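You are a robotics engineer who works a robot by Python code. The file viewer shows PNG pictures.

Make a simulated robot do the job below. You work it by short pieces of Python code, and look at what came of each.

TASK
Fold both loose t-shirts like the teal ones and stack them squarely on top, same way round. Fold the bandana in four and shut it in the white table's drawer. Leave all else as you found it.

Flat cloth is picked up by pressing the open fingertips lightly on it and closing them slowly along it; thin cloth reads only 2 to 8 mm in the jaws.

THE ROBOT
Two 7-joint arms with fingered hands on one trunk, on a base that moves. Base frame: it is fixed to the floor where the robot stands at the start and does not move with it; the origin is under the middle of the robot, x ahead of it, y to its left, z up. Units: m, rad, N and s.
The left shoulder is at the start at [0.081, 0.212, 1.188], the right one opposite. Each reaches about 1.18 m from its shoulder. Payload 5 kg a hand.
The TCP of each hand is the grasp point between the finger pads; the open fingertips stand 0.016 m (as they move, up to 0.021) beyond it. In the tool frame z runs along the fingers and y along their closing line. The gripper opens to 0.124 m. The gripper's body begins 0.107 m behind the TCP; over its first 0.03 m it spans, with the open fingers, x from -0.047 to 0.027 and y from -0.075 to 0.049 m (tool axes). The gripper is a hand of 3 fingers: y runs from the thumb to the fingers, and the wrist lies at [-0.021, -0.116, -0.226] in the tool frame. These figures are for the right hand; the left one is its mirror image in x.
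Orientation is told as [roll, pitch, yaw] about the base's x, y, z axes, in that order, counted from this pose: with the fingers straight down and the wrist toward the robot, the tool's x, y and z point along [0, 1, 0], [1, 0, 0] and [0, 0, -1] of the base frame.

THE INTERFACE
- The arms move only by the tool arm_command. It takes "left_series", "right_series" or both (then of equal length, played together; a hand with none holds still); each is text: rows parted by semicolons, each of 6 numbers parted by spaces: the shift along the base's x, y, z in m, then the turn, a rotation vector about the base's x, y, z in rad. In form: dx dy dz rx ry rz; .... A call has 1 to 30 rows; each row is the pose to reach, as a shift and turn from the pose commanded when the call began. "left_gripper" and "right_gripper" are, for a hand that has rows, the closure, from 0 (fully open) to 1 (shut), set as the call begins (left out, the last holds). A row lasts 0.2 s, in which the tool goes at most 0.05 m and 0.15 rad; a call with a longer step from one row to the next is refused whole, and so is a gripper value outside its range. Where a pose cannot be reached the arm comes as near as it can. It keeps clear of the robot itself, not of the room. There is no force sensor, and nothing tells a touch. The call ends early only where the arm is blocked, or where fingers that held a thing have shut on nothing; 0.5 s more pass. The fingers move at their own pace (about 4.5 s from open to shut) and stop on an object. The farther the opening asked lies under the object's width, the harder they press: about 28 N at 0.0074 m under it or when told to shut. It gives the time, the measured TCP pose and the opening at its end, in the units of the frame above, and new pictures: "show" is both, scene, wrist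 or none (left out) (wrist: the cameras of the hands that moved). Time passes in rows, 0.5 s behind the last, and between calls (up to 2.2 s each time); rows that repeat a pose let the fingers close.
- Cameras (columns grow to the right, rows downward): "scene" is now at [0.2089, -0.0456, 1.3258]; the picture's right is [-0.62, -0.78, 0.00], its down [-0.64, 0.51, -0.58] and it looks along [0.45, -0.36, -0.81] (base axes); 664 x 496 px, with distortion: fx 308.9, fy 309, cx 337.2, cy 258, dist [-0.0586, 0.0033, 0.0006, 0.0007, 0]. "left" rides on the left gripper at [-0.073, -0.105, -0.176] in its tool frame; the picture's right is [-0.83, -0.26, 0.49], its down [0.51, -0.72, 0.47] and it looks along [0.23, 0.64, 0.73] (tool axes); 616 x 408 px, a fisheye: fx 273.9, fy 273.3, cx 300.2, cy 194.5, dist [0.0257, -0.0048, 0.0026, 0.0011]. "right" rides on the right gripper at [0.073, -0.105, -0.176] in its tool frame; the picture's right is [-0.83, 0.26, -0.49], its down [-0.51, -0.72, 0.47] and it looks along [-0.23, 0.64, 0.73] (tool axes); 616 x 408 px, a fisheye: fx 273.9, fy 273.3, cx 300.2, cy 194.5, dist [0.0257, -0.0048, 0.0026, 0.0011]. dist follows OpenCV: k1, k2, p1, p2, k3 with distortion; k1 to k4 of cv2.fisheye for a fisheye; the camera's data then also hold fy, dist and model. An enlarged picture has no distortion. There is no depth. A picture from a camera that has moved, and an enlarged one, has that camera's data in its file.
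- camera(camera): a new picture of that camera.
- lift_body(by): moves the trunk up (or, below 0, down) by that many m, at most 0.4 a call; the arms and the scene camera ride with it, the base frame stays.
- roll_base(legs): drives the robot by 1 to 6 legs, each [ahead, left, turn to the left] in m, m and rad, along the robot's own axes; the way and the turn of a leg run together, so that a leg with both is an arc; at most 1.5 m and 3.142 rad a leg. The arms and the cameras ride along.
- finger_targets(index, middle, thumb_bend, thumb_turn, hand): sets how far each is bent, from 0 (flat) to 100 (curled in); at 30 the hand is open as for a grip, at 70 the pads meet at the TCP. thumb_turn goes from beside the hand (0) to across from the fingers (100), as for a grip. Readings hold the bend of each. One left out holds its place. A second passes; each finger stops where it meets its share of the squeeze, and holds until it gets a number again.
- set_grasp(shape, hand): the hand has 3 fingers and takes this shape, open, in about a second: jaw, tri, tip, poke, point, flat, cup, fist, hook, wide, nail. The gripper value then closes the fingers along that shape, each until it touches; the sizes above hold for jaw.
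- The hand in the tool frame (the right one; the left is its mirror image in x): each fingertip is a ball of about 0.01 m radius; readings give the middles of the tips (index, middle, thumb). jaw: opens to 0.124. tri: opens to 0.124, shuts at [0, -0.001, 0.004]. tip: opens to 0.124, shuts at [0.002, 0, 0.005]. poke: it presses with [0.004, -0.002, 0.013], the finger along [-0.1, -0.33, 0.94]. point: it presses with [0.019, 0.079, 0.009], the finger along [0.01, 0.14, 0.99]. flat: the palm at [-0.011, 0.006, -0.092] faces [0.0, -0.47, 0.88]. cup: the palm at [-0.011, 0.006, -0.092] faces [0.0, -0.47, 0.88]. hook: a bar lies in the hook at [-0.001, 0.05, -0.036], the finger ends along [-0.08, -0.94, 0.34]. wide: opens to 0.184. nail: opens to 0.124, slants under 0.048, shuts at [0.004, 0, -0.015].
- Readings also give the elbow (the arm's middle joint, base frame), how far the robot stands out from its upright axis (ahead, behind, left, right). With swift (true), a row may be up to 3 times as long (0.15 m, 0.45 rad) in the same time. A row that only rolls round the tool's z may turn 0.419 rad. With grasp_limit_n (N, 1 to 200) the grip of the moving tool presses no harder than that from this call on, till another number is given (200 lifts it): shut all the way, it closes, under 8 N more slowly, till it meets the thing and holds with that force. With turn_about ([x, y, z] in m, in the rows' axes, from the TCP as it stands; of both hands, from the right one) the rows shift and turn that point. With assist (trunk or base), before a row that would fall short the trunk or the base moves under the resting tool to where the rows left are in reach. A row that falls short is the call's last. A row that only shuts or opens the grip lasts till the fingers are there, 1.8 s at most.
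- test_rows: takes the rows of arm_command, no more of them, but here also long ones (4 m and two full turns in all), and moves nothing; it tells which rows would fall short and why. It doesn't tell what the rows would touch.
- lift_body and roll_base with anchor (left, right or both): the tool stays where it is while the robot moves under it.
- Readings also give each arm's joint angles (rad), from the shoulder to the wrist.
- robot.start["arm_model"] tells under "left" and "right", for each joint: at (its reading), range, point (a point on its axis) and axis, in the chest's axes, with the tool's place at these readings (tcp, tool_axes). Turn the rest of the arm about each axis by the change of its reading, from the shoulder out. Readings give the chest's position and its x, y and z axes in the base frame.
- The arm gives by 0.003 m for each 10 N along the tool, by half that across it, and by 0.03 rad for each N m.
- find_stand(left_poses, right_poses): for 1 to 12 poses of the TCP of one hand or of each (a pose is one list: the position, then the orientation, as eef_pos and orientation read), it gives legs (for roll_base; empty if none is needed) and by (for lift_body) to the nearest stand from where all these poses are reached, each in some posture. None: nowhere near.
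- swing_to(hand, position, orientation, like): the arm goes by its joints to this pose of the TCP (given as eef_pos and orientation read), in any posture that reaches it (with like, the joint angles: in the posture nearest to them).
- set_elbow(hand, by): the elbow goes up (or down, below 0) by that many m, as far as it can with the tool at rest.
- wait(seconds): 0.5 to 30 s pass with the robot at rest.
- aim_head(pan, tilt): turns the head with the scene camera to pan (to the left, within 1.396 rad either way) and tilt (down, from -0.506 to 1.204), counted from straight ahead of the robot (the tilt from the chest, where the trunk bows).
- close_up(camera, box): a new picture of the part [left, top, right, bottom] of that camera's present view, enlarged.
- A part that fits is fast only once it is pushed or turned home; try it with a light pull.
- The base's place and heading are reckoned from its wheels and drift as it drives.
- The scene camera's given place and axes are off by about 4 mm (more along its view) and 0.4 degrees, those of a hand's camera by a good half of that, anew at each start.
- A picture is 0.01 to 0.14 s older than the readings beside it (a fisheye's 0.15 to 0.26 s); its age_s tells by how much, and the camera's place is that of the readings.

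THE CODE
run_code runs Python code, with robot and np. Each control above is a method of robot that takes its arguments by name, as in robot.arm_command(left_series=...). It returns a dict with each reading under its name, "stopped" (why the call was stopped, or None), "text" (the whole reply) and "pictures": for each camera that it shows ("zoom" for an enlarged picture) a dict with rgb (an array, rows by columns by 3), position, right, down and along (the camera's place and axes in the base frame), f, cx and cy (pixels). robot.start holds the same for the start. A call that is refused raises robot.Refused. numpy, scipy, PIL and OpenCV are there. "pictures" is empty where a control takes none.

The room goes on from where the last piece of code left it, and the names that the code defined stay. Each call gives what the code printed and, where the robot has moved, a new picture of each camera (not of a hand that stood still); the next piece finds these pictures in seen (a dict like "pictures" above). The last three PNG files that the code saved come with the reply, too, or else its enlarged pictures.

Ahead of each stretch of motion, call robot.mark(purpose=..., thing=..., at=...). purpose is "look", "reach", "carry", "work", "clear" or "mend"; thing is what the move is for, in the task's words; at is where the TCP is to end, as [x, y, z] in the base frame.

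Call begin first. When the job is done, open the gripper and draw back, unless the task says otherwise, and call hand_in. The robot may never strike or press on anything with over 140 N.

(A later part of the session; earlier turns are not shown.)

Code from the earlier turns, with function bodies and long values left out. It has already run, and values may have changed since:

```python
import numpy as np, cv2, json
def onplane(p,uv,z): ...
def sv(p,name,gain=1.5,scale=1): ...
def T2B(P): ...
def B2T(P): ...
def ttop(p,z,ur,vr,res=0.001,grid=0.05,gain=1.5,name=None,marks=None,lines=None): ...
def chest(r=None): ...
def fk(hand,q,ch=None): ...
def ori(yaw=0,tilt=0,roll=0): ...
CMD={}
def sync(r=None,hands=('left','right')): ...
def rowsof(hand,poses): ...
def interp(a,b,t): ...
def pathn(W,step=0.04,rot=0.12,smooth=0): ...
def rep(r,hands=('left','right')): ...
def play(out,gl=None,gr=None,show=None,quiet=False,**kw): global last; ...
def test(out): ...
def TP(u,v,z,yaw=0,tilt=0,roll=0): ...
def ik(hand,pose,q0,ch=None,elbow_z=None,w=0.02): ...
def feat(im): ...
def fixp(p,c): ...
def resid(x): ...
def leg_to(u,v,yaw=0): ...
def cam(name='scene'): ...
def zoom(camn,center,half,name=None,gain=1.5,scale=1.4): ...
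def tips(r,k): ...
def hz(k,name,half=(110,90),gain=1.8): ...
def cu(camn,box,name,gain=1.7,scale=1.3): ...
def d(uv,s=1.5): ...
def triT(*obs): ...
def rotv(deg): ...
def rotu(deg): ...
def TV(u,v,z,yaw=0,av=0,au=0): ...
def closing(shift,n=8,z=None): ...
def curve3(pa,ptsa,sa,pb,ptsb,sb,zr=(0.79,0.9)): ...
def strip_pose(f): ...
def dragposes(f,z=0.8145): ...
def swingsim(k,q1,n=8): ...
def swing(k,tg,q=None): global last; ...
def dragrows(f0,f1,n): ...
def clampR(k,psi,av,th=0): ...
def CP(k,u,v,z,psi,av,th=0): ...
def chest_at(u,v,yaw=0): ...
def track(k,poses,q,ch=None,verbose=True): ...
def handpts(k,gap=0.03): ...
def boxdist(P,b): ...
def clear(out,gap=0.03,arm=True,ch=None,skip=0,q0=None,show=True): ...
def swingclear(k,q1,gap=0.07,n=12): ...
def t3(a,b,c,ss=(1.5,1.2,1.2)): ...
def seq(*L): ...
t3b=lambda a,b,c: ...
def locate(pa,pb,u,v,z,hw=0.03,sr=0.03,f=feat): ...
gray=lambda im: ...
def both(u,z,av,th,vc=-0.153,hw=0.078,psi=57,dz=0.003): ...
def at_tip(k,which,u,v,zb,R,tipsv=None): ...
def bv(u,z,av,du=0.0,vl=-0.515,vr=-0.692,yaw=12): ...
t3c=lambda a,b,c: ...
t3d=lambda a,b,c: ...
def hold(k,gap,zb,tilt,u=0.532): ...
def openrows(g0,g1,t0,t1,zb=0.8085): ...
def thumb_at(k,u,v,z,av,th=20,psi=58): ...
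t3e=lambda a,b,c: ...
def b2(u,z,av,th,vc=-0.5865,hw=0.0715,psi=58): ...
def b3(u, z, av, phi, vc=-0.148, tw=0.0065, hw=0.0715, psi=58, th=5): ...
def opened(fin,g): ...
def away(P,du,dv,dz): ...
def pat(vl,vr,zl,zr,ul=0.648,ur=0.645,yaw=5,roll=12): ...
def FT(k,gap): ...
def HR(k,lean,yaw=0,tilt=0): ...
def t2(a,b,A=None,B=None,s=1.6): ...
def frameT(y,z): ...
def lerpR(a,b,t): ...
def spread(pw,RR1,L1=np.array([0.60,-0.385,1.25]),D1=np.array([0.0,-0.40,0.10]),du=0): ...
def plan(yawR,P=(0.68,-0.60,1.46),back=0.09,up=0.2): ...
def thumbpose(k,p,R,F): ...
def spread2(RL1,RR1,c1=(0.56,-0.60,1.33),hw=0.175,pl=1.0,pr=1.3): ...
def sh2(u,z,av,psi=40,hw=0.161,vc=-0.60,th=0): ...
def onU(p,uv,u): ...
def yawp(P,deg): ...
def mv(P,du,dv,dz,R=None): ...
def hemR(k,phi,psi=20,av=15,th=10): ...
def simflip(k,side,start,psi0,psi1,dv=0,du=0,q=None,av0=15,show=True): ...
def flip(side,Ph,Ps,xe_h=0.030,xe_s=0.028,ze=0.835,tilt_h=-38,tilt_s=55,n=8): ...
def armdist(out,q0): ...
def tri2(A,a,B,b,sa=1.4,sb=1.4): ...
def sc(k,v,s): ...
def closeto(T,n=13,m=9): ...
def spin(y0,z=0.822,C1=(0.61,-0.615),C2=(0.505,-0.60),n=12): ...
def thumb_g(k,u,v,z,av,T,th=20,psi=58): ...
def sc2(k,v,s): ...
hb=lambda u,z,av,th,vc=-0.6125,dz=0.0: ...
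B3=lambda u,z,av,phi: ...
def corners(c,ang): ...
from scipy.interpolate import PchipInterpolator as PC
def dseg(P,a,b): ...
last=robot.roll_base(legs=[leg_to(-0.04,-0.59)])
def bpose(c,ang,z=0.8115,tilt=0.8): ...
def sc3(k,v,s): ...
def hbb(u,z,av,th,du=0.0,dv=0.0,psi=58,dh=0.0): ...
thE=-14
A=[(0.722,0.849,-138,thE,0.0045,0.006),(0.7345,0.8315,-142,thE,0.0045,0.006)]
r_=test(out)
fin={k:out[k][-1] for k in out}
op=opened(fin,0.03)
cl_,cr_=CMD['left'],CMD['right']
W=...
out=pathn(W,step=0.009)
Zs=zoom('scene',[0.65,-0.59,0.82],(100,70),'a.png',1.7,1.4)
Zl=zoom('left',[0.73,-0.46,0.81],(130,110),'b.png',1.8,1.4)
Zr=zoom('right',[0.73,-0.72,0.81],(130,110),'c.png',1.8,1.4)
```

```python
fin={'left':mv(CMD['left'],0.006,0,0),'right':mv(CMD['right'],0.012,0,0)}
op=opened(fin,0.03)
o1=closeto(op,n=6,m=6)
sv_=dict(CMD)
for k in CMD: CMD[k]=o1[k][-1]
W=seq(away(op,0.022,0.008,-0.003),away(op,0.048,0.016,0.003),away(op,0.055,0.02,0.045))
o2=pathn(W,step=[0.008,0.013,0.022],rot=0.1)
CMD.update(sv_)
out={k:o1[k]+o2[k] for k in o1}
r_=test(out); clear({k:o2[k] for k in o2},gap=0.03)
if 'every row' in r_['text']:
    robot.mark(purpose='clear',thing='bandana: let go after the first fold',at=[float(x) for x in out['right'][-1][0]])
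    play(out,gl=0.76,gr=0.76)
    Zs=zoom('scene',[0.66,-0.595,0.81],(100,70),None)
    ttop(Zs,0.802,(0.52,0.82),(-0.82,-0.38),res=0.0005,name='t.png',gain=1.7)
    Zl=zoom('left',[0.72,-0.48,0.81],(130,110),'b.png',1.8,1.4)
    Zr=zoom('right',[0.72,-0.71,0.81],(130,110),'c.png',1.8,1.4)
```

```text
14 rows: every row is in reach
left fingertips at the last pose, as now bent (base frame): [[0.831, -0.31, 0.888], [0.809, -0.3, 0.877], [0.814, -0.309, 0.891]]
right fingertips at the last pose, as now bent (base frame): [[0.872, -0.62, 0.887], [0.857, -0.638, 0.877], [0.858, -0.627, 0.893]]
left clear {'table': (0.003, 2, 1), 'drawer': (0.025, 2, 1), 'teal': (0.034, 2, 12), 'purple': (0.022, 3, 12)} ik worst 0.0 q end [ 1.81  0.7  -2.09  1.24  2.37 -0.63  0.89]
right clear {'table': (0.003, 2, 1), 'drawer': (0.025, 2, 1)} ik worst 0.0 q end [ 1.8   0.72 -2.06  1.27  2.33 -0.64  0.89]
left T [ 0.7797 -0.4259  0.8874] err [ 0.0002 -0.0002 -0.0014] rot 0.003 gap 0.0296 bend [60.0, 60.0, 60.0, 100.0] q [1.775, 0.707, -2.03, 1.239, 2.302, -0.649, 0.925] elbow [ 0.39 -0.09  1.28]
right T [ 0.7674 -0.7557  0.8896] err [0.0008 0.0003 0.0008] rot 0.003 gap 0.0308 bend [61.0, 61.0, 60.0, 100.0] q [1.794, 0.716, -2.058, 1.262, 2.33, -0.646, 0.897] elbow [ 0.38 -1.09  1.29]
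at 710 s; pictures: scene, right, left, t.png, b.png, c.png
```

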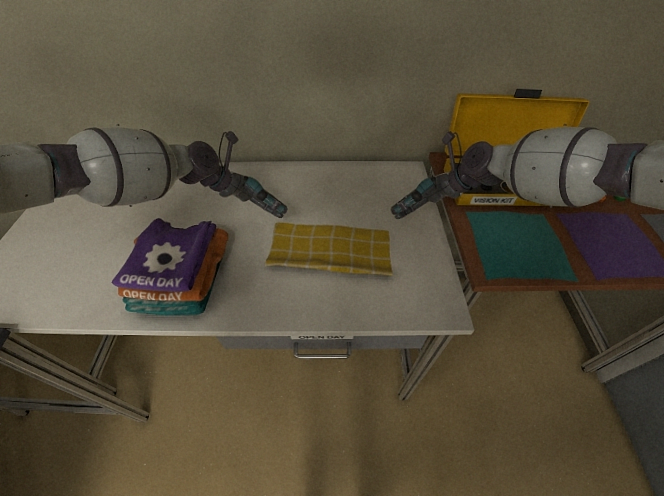

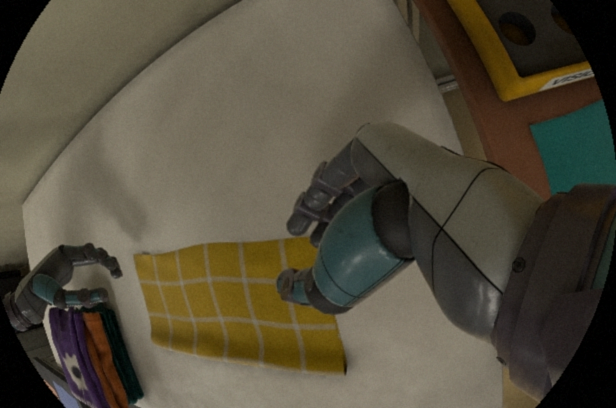

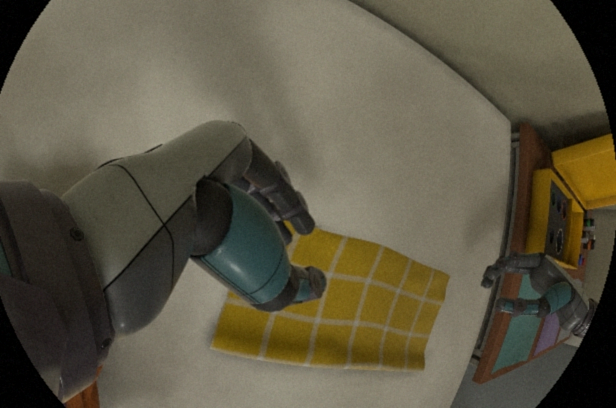

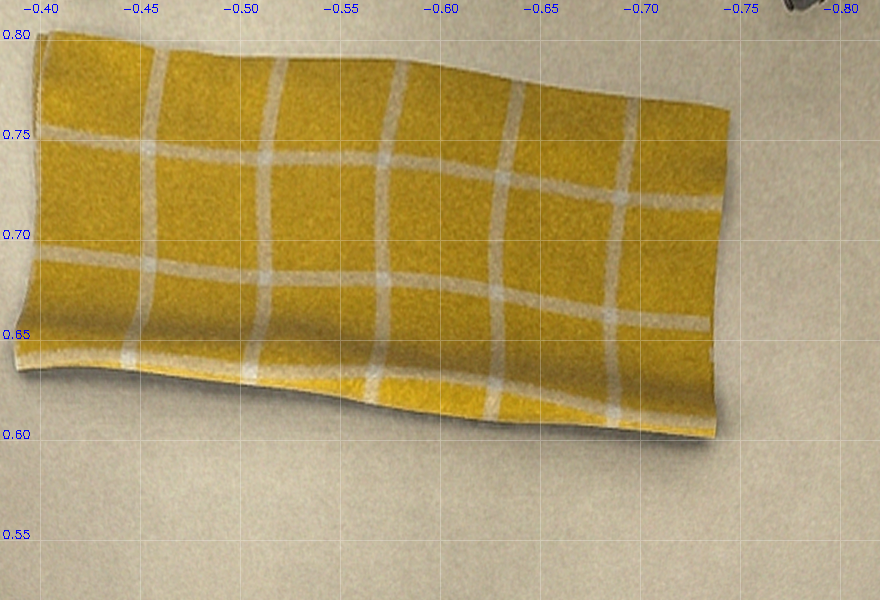

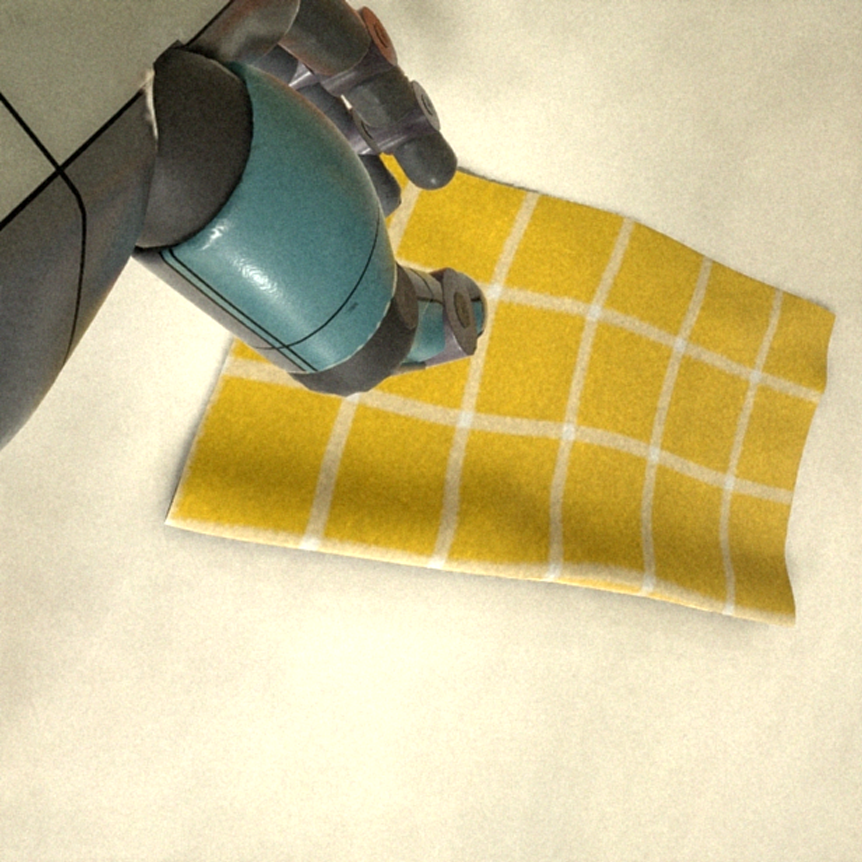

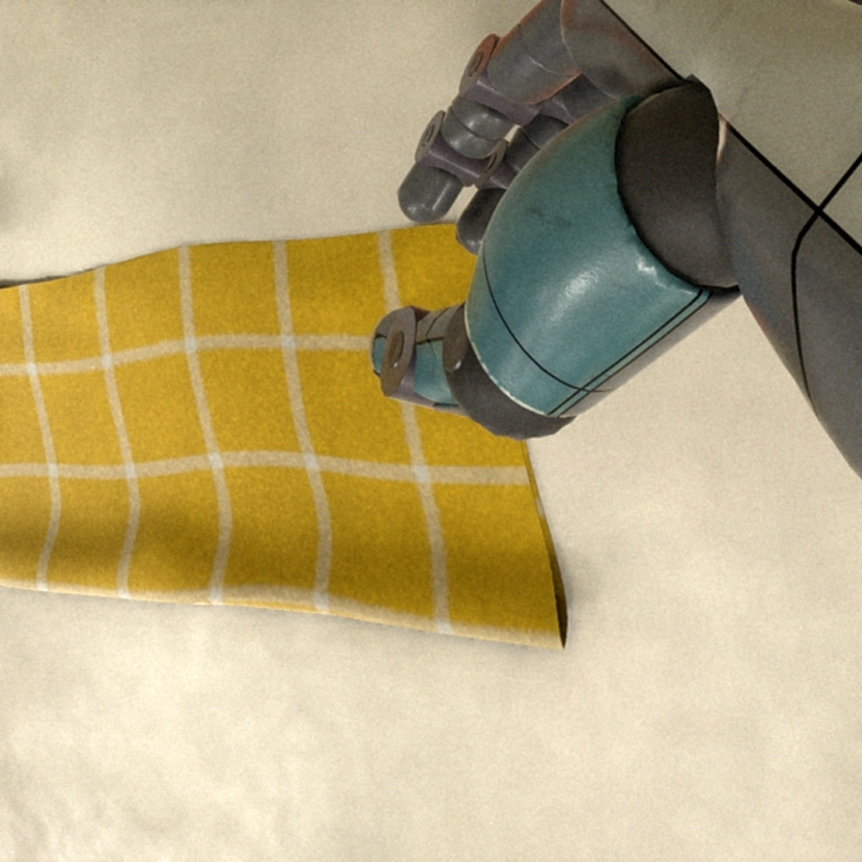

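```python
LEAD=0.114
K=np.array([[0.7015,-0.568,-6],[0.698,-0.574,-22],[0.688,-0.584,-47],[0.668,-0.59,-74],[0.64,-0.59,-90]])
s=np.r_[0,np.cumsum(np.linalg.norm(np.diff(K*[1,1,0.0025],axis=0),axis=1))]; f=PC(s,K)
def bpose2(c,ang,z=0.8125,tilt=0.0):
    h=np.array([np.sin(np.radians(ang)),-np.cos(np.radians(ang))]); n=np.array([np.cos(np.radians(ang)),np.sin(np.radians(ang))])
    t=np.array(c)+LEAD*h+0.004*n; return TP(t[0],t[1],z,ang,tilt)
P0=bpose2(K[0,:2],K[0,2]); print(B2T(P0[0]))
cL=CMD['left'][1]
Wl=[(T2B([0.765,-0.46,0.915]),lerpR(cL,P0[1],0.22)),(T2B([0.735,-0.55,0.925]),lerpR(cL,P0[1],0.6)),mv(P0,0.012,0.04,0.08,lerpR(cL,P0[1],0.93)),mv(P0,0,0,0.028)]
Wr=[CP('right',0.70,-0.775,0.94,58,-120,-4),CP('right',0.57,-0.785,0.975,58,-82,8),CP('right',0.45,-0.785,0.955,58,-45,17),CP('right',0.41,-0.78,0.915,58,-20,20)]
out=pathn({'left':Wl,'right':Wr},step=0.036,rot=0.12,smooth=2)
r_=test(out); q=clear(out,gap=0.085); armdist(out,{k:np.array(last[k+'_joint angles']) for k in out})
rows=[bpose2(f(x)[:2],f(x)[2]) for x in np.linspace(0,s[-1],10)]+[bpose2([0.578,-0.59],-90)]
clear({'left':rows},gap=0.085,q0=q); armdist({'left':rows,'right':[Wr[-1]]*len(rows)},q)
test({'left':out['left'][2::3]+rows})
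```

```text
[ 0.6936 -0.6818  0.8125]
17 rows: every row is in reach
left fingertips at the last pose, as now bent (base frame): [[0.806, -0.577, 0.834], [0.804, -0.554, 0.834], [0.755, -0.572, 0.835]]
right fingertips at the last pose, as now bent (base frame): [[0.522, -0.699, 0.935], [0.544, -0.708, 0.929], [0.507, -0.721, 0.892]]
left clear {'table': (0.025, 16, 0), 'drawer': (0.047, 16, 0)} ik worst 0.0 q end [ 2.05  0.07 -2.45  1.6   0.83 -0.76  2.  ]
right clear {} ik worst 0.0001 q end [-0.18  0.81 -0.06  2.04  2.65 -0.64 -1.69]
arm distance (0.138, 16)
left clear {'table': (-0.003, 0, 0), 'drawer': (0.019, 0, 0)} ik worst 0.0021 q end [ 2.05  0.41 -2.54  1.95 -1.51  0.04  2.87]
arm distance (0.1, 2)
16 rows: every row is in reach
left fingertips at the last pose, as now bent (base frame): [[0.536, -0.549, 0.806], [0.558, -0.545, 0.806], [0.535, -0.497, 0.807]]
at 710 s; pictures: scene
```

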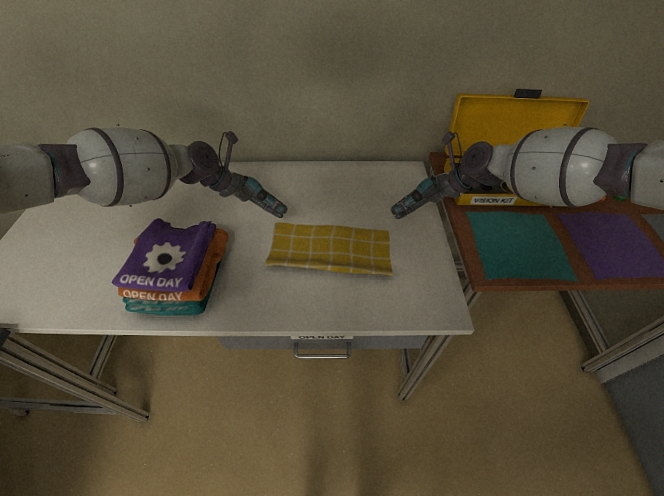

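```python
robot.mark(purpose='reach',thing='bandana: press on its right end',at=[float(x) for x in P0[0]])
play(out,gl=0.32,gr=0.55); print(tips(last,'left'),last['left_fingertips'])
q={'left':np.array(last['left_joint angles'])}
q_=q['left']
for P_ in rows:
    q_=ik('left',P_,q_,None,w=0.03)[0]; print(q_.round(2))
```

```text
left T [ 0.6942 -0.6812  0.8389] err [ 0.0005  0.0007 -0.0016] rot 0.006 gap 0.0856 bend [43.0, 43.0, 43.0, 99.0] q [1.852, 0.237, -2.147, 1.6, 0.754, -0.949, 1.737] elbow [ 0.48 -0.29  1.31]
right T [ 0.4107 -0.7796  0.9153] err [0.0006 0.0005 0.0003] rot 0.003 gap 0.0544 bend [52.0, 52.0, 53.0, 100.0] q [-0.18, 0.707, 0.021, 2.042, 2.463, -0.702, -1.531] elbow [-0.14 -1.1   0.99]
[[ 0.7454 -0.6962  0.8335]
 [ 0.7477 -0.6715  0.8333]
 [ 0.641  -0.6758  0.8349]] [[-0.0094, 0.0525, 0.0052], [0.0154, 0.0521, 0.0054], [-0.0004, -0.0535, 0.0042]]
[ 1.81  0.22 -2.16  1.57  0.72 -0.94  1.76]
[ 1.83  0.26 -2.19  1.63  0.67 -0.84  1.68]
[ 1.85  0.28 -2.22  1.68  0.62 -0.73  1.59]
[ 1.88  0.31 -2.26  1.72  0.59 -0.62  1.5 ]
[ 1.92  0.32 -2.31  1.75  0.56 -0.49  1.41]
[ 1.96  0.33 -2.38  1.77  0.54 -0.35  1.33]
[ 2.    0.33 -2.45  1.78  0.5  -0.21  1.26]
[ 2.03  0.32 -2.51  1.79  0.45 -0.08  1.2 ]
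[ 2.05  0.34 -2.54  1.8  -0.25  0.03  1.77]
[ 2.04  0.38 -2.53  1.81 -0.31  0.12  1.69]
[ 2.04  0.41 -2.54  1.95 -1.51  0.04  2.87]
at 716 s; pictures: scene, right, left
```

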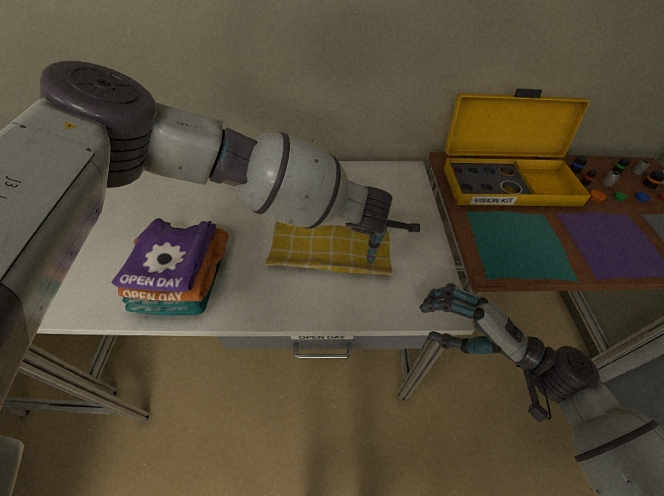

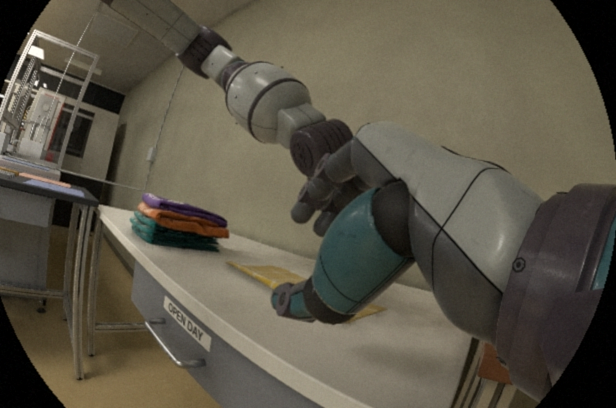

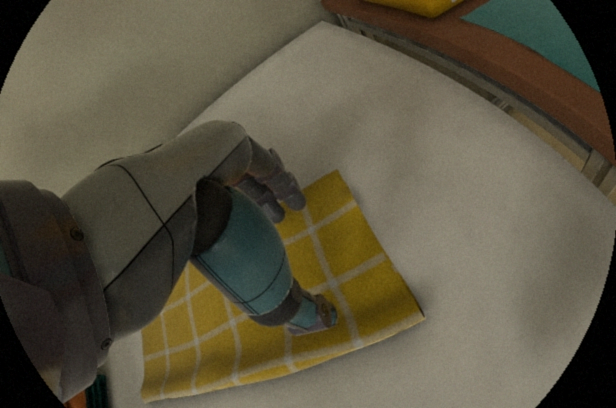

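```python
last=robot.set_elbow(hand='left',by=-0.12); rep(last,['left']); sync(last,['left'])
P0=bpose2(K[0,:2],K[0,2],0.8135,0.4)
out=pathn({'left':[mv(P0,0,0,0.009),P0]},step=[0.009,0.0045])
play(out); print(tips(last,'left'))
q_=np.array(last['left_joint angles'])
for P_ in rows[::2]:
    q_=ik('left',P_,q_,None,w=0.03)[0]; print(q_.round(2))
```

```text
left T [ 0.6937 -0.6815  0.8387] err [ 0.      0.0003 -0.0018] rot 0.008 gap 0.0856 bend [43.0, 43.0, 43.0, 99.0] q [1.566, 0.346, -1.752, 1.599, 0.613, -1.15, 1.449] elbow [ 0.45 -0.25  1.19]
left T [ 0.6943 -0.6818  0.8151] err [0.0007 0.0001 0.0016] rot 0.007 gap 0.0858 bend [43.0, 43.0, 43.0, 99.0] q [1.527, 0.339, -1.756, 1.573, 0.559, -1.129, 1.475] elbow [ 0.44 -0.25  1.18]
[[ 0.7456 -0.6965  0.8105]
 [ 0.7478 -0.6718  0.8101]
 [ 0.6411 -0.6768  0.8104]]
[ 1.53  0.34 -1.76  1.57  0.57 -1.13  1.46]
[ 1.57  0.42 -1.83  1.68  0.6  -0.92  1.23]
[ 1.65  0.48 -1.94  1.75  0.71 -0.68  0.96]
[ 1.83  0.47 -2.19  1.78  0.92 -0.37  0.64]
[ 1.77  0.57 -2.11  1.8   1.52 -0.38 -0.25]
[ 1.78  0.63 -2.16  1.96  1.42 -0.38 -0.27]
at 718 s; pictures: scene, left
```

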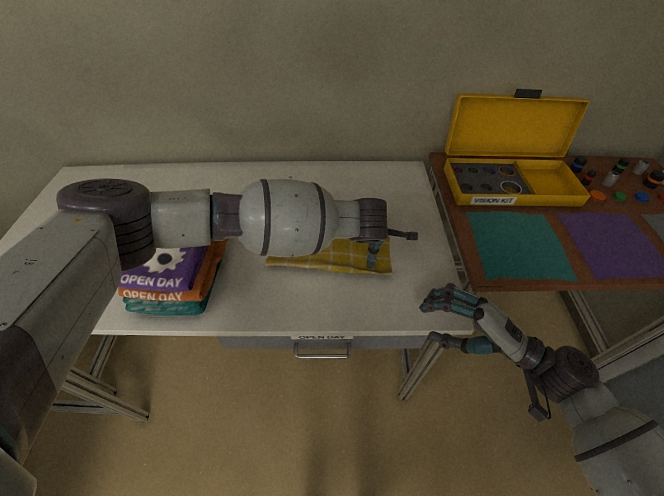

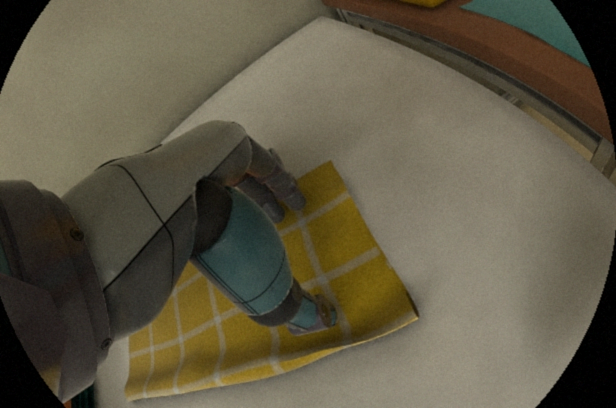

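```python
t_=np.linspace(0,1,21)[1:]; e_=0.5*t_+0.5*(1-np.cos(np.pi*t_))/2
rows=[bpose2(f(x*s[-1])[:2],f(x*s[-1])[2],0.8132,0.4) for x in e_]
r_=test({'left':rows})
if 'every row' in r_['text']:
    robot.mark(purpose='carry',thing='bandana: swing its short end to the table edge',at=[float(x) for x in bpose2([0.578,-0.59],-90)[0]])
    play({'left':rows}); print(tips(last,'left'))
    Zs=zoom('scene',[0.62,-0.59,0.80],(100,85),None)
    ttop(Zs,0.802,(0.40,0.86),(-0.76,-0.42),res=0.0006,name='t.png',gain=1.7)
    pl=cam('left'); ttop(pl,0.802,(0.40,0.86),(-0.76,-0.42),res=0.0006,name='t2.png',gain=1.7)
    Zr=zoom('right',[0.50,-0.62,0.80],(80,65),'c.png',1.8,1.4)
```

```text
20 rows: every row is in reach
left fingertips at the last pose, as now bent (base frame): [[0.601, -0.566, 0.81], [0.624, -0.561, 0.81], [0.591, -0.461, 0.809]]
left T [ 0.5278 -0.5933  0.8154] err [0.0016 0.001  0.0022] rot 0.008 gap 0.0842 bend [43.0, 43.0, 43.0, 99.0] q [1.885, 0.541, -2.274, 1.812, 1.895, -0.288, -0.665] elbow [ 0.43 -0.15  1.32]
[[ 0.5196 -0.6452  0.8113]
 [ 0.5443 -0.6448  0.811 ]
 [ 0.5278 -0.54    0.8118]]
at 723 s; pictures: scene, left, t.png, t2.png, c.png
```

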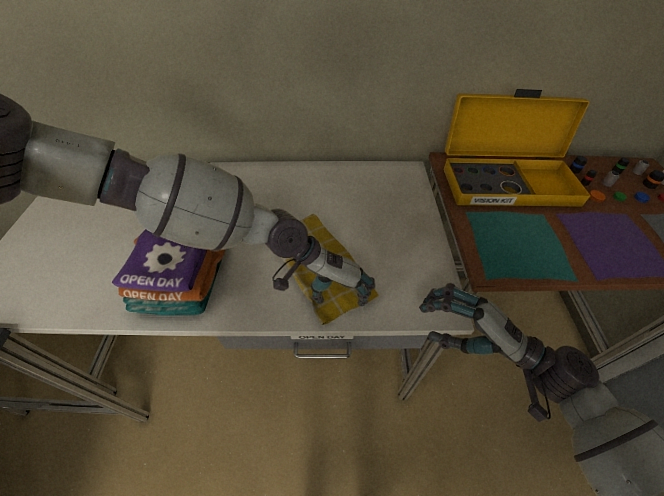

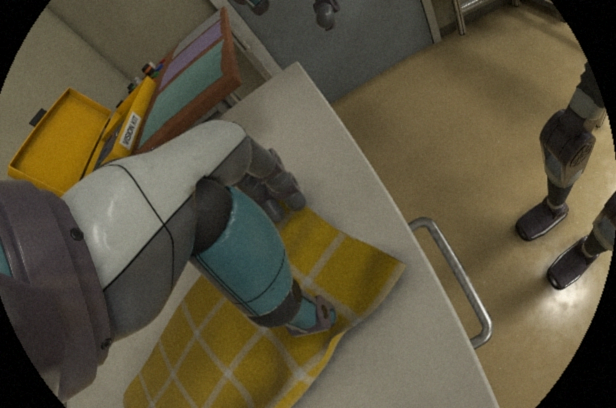

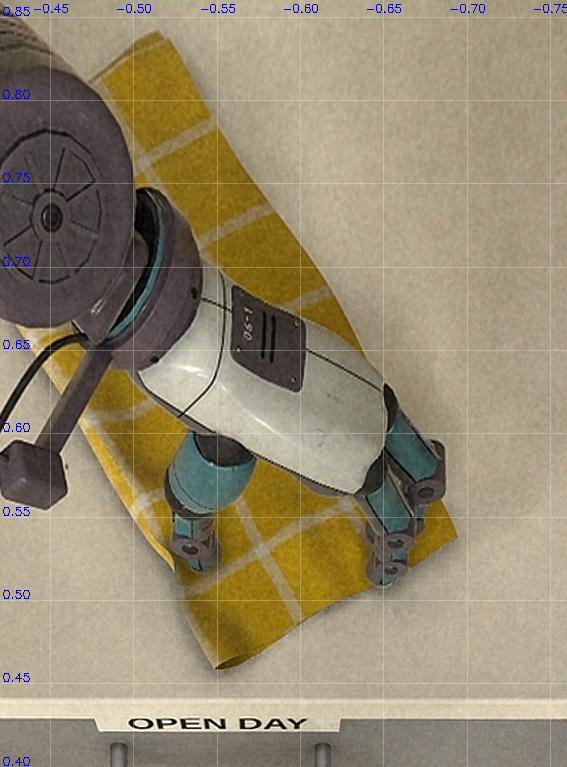

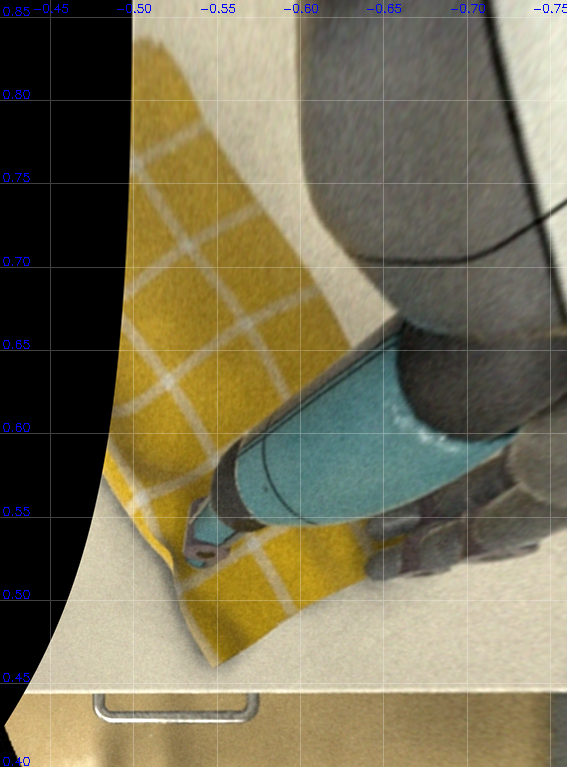

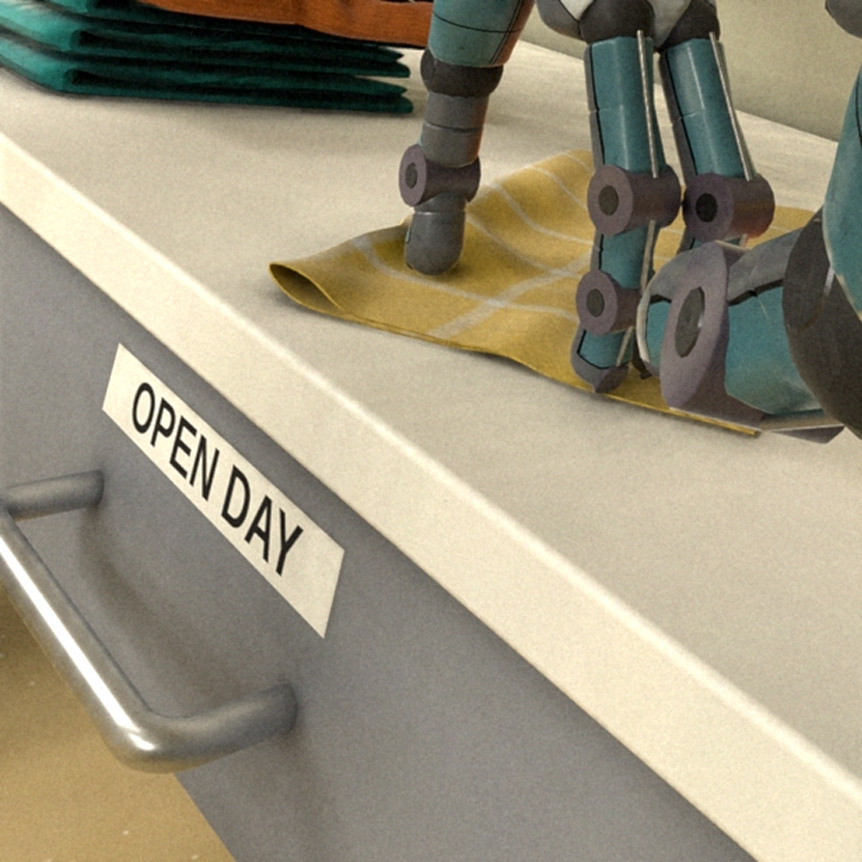

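```python
C1=np.array([0.6495,-0.535]); A1=-60.3
P1=bpose2(C1,A1,0.8127,-0.7); print(B2T(P1[0]))
c=CMD['left']
out=pathn({'left':[mv(c,0,0,0.012),mv(interp(c,P1,0.5),0,0,0.024),mv(P1,0,0,0.012),P1]},step=[0.007,0.012,0.012,0.0045],rot=0.1)
r_=test(out)
if 'every row' in r_['text']:
    robot.mark(purpose='mend',thing='bandana: press on it anew to finish the turn',at=[float(x) for x in P1[0]])
    play(out); print(tips(last,'left'))
    Zr=zoom('right',[0.55,-0.61,0.81],(55,45),'c.png',1.8,1.4)
    pl0=cam('left'); sv(pl0,'b.png',1.7,1.4)
```

```text
[ 0.5525 -0.595   0.8127]
11 rows: every row is in reach
left fingertips at the last pose, as now bent (base frame): [[0.654, -0.554, 0.808], [0.672, -0.539, 0.808], [0.593, -0.468, 0.811]]
left T [ 0.5529 -0.5952  0.8152] err [ 0.0005 -0.0002  0.0025] rot 0.013 gap 0.0842 bend [43.0, 43.0, 43.0, 99.0] q [1.653, 0.663, -1.967, 1.89, 0.874, -0.545, 0.545] elbow [ 0.39 -0.11  1.24]
[[ 0.5714 -0.6443  0.8107]
 [ 0.5927 -0.6318  0.8102]
 [ 0.5265 -0.5489  0.8122]]
at 725 s; pictures: scene, left, c.png, b.png
```

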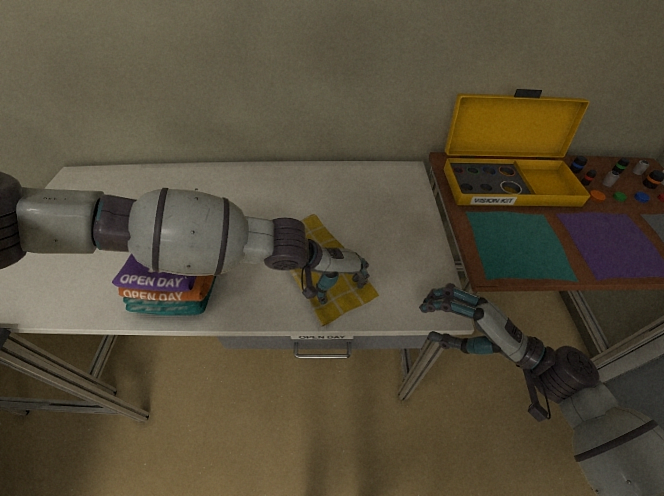

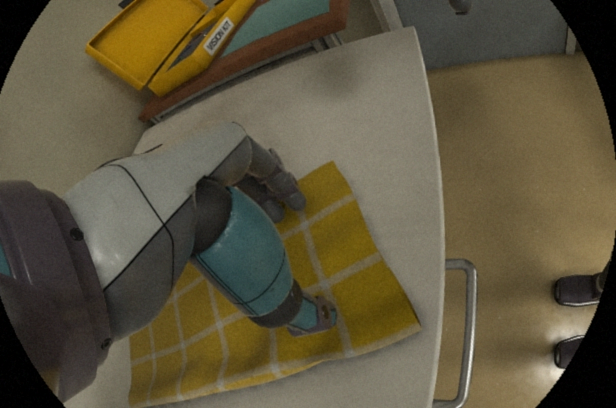

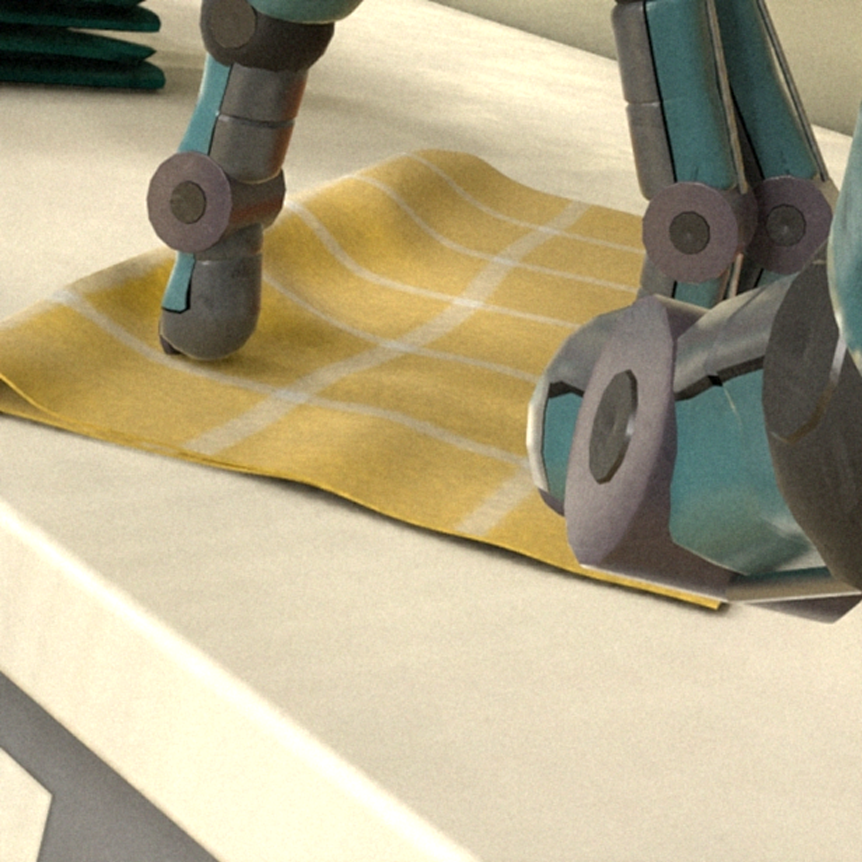

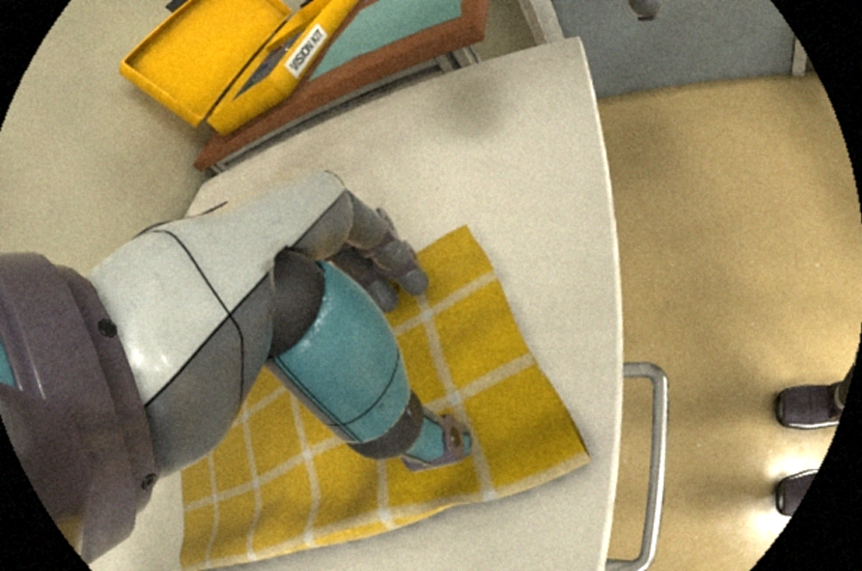

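```python
C2=np.array([0.645,-0.555])
t_=np.linspace(0,1,9)[1:]
rows=[bpose2(C1,A1,0.8113,-0.2)]+[bpose2(C1+(C2-C1)*x,A1+(-90-A1)*x,0.8113,-0.2) for x in t_]
robot.mark(purpose='carry',thing='bandana: swing its short end to the table edge',at=[float(x) for x in bpose2([0.578,-0.555],-90)[0]])
play({'left':rows}); print(tips(last,'left'))
Zs=zoom('scene',[0.62,-0.57,0.80],(100,85),None)
ttop(Zs,0.802,(0.40,0.86),(-0.74,-0.40),res=0.0006,name='t.png',gain=1.7)
pl=cam('left'); ttop(pl,0.802,(0.40,0.86),(-0.74,-0.40),res=0.0006,name='t2.png',gain=1.7)
Zr=zoom('right',[0.50,-0.57,0.80],(70,55),'c.png',1.8,1.4)
```

```text
left T [ 0.5322 -0.56    0.815 ] err [ 0.0014 -0.0007  0.0037] rot 0.013 gap 0.0842 bend [43.0, 43.0, 43.0, 99.0] q [1.77, 0.67, -2.101, 1.817, 1.784, -0.436, -0.677] elbow [ 0.4  -0.1   1.28]
[[ 0.5242 -0.6118  0.8107]
 [ 0.548  -0.612   0.8101]
 [ 0.5321 -0.5067  0.8116]]
at 728 s; pictures: scene, left, t.png, t2.png, c.png
```

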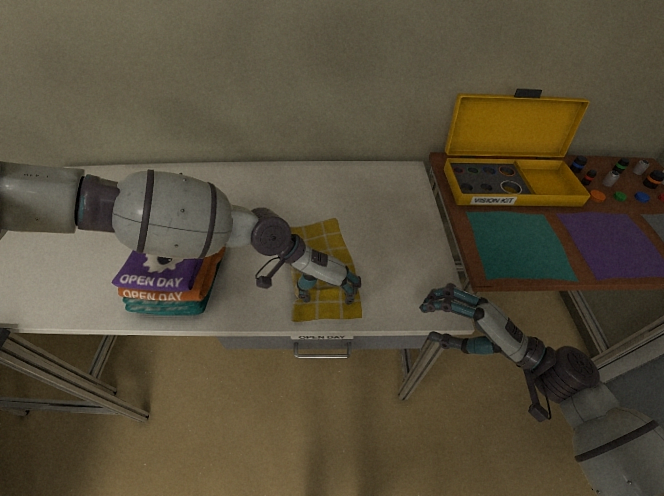

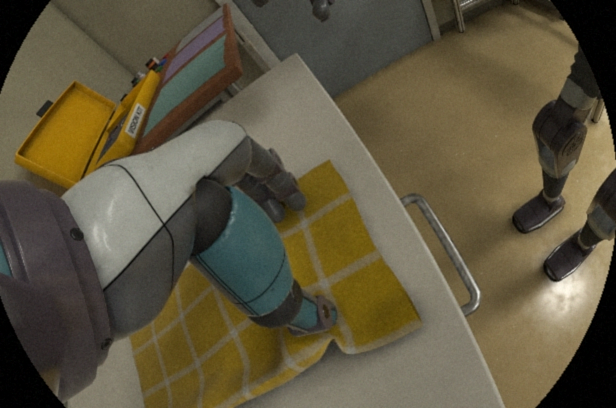

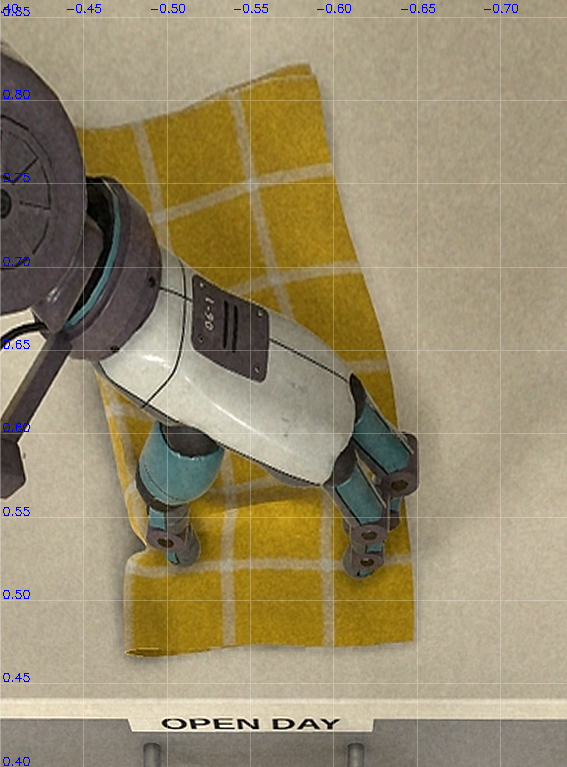

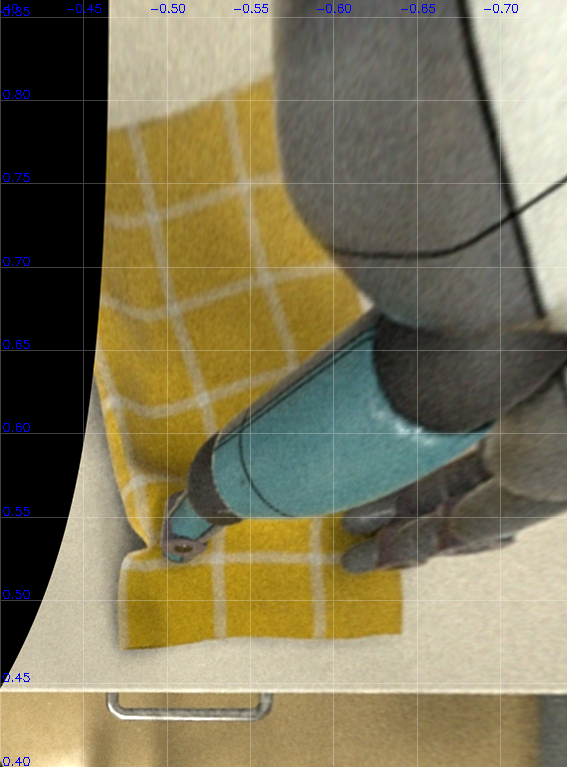

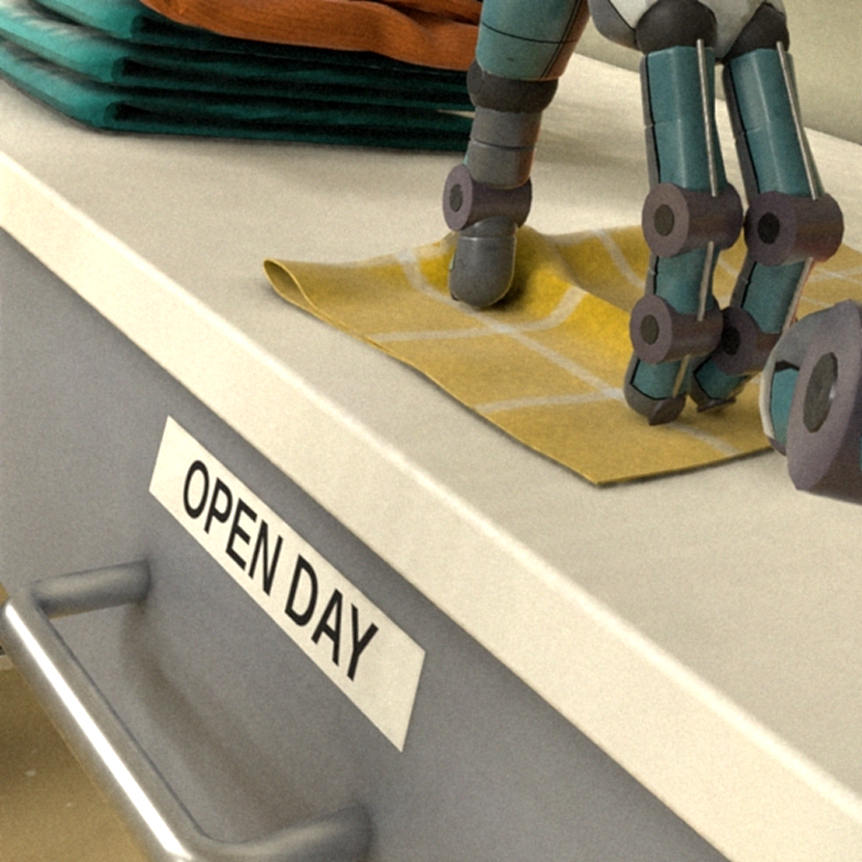

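```python
rows=pathn({'left':[TP(0.50,-0.538,0.8116,-90,-0.2),TP(0.4635,-0.526,0.8116,-91,-0.2)]},step=0.009)
play(rows); print(tips(last,'left'))
Zs=zoom('scene',[0.57,-0.54,0.80],(100,85),None)
ttop(Zs,0.802,(0.36,0.82),(-0.72,-0.38),res=0.0006,name='t.png',gain=1.7)
pl=cam('left'); ttop(pl,0.802,(0.36,0.82),(-0.72,-0.38),res=0.0006,name='t2.png',gain=1.7)
Zr=zoom('right',[0.45,-0.54,0.79],(70,55),'c.png',1.8,1.4)
```

```text
left T [ 0.4654 -0.5268  0.8153] err [ 0.002  -0.0004  0.0037] rot 0.011 gap 0.086 bend [43.0, 43.0, 42.0, 99.0] q [1.77, 0.782, -2.142, 1.981, 1.599, -0.417, -0.557] elbow [ 0.37 -0.06  1.28]
[[ 0.4564 -0.5785  0.8111]
 [ 0.4802 -0.5791  0.8104]
 [ 0.4645 -0.4735  0.8115]]
at 730 s; pictures: scene, left, t.png, t2.png, c.png
```

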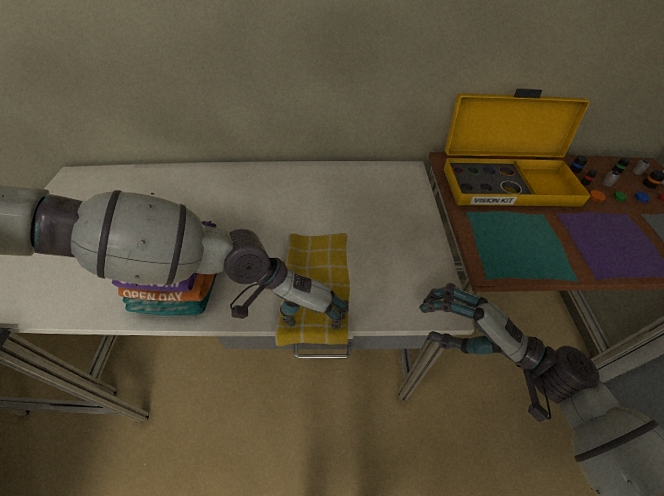

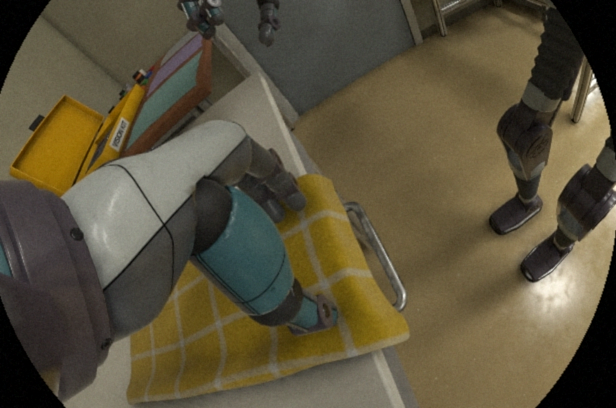

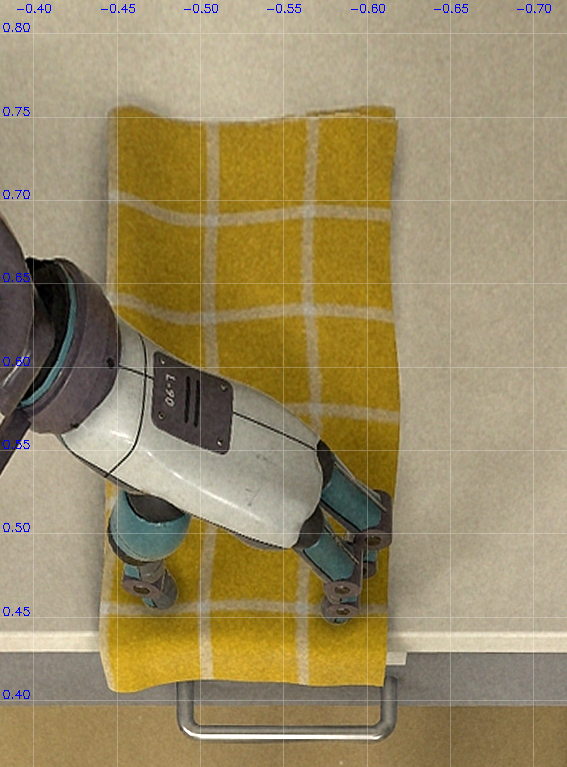

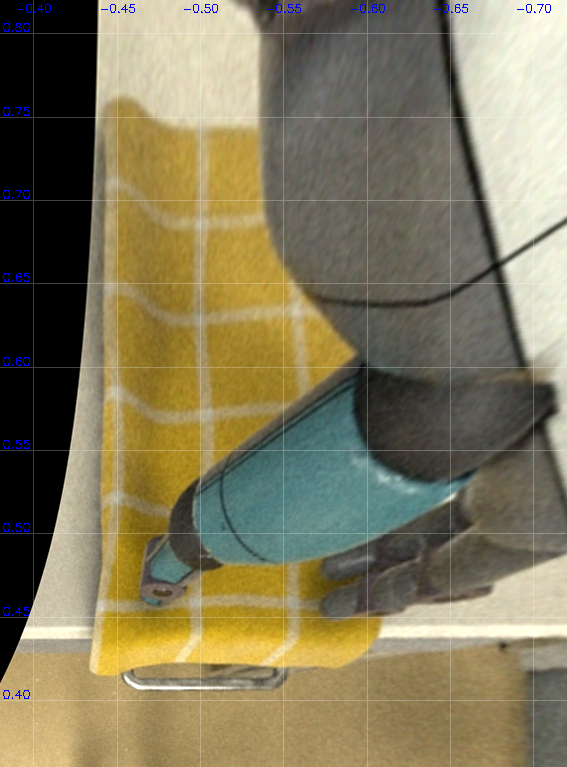

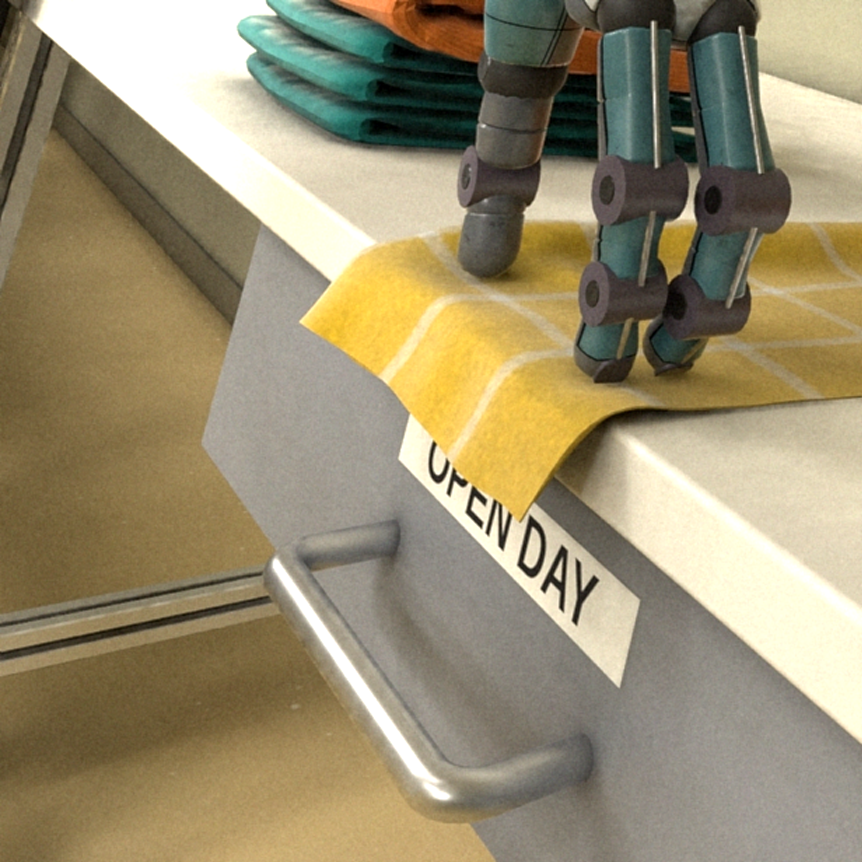

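```python
print(tri2(Zs,(0,0),Zr,(301,322)) if False else '')
EL,ER=-0.441,-0.611
preL=thumb_at('left',0.426,EL+0.04,0.745,36); preR=thumb_at('right',0.426,ER-0.04,0.747,36)
c=CMD['left']; cL=c[1]; cR=CMD['right'][1]; cr_=CMD['right']
Wl=[mv(c,0,0,0.012),mv(c,-0.003,0.01,0.045),(T2B([0.435,-0.47,0.893]),lerpR(cL,preL[1],0.2)),(T2B([0.38,-0.40,0.882]),lerpR(cL,preL[1],0.58)),mv(preL,-0.03,0.02,0.035,lerpR(cL,preL[1],0.93)),mv(preL,-0.005,0,0)]
Wr=[mv(cr_,-0.003,0,-0.001),mv(cr_,-0.01,0.004,-0.004,lerpR(cR,preR[1],0.05)),(T2B([0.38,-0.755,0.893]),lerpR(cR,preR[1],0.25)),(T2B([0.365,-0.71,0.855]),lerpR(cR,preR[1],0.6)),mv(preR,-0.025,-0.025,0.025,lerpR(cR,preR[1],0.92)),mv(preR,-0.005,0,0)]
out=pathn({'left':Wl,'right':Wr},step=[0.006,0.017,0.03,0.03,0.03,0.025],rot=0.095,smooth=1)
r_=test(out); q=clear(out,gap=0.07); armdist(out,{k:np.array(last[k+'_joint angles']) for k in out})
if 'every row' in r_['text']:
    robot.mark(purpose='reach',thing='bandana: both corners of the short end',at=[float(x) for x in preR[0]])
    play({k:out[k][:3] for k in out},quiet=True); play({k:out[k][3:] for k in out},gl=0.55)
    Zs=zoom('scene',[0.55,-0.53,0.80],(100,85),'a.png',1.7,1.4)
    Zl=zoom('left',[0.43,-0.48,0.78],(90,70),'b.png',1.9,1.4)
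    Zr=zoom('right',[0.43,-0.58,0.78],(90,70),'c.png',1.9,1.4)
```

```text
24 rows: every row is in reach
left fingertips at the last pose, as now bent (base frame): [[0.428, -0.378, 0.821], [0.441, -0.364, 0.832], [0.468, -0.337, 0.733]]
right fingertips at the last pose, as now bent (base frame): [[0.465, -0.564, 0.811], [0.485, -0.574, 0.823], [0.506, -0.585, 0.749]]
left clear {'table': (0.002, 0, 0), 'drawer': (0.021, 23, 2)} ik worst 0.0001 q end [ 0.09  0.57 -0.33  1.41  2.83 -1.47 -2.89]
right clear {'table': (0.027, 22, 2), 'drawer': (0.021, 23, 2), 'handle': (0.033, 23, 2)} ik worst 0.0 q end [ 0.05  0.18 -0.06  1.49  2.38 -1.49 -2.66]
arm distance (0.175, 1)
left T [ 0.403  -0.4088  0.7794] err [0.0004 0.0004 0.0005] rot 0.010 gap 0.0556 bend [52.0, 52.0, 52.0, 100.0] q [0.056, 0.393, -0.08, 1.41, 2.602, -1.559, -2.705] elbow [-0.06 -0.19  0.89]
right T [ 0.4031 -0.641   0.7822] err [ 0.0007  0.001  -0.0003] rot 0.004 gap 0.0544 bend [52.0, 52.0, 53.0, 100.0] q [0.047, 0.173, -0.054, 1.492, 2.37, -1.492, -2.649] elbow [-0.08 -0.87  0.87]
at 737 s; pictures: scene, right, left, a.png, b.png, c.png
```

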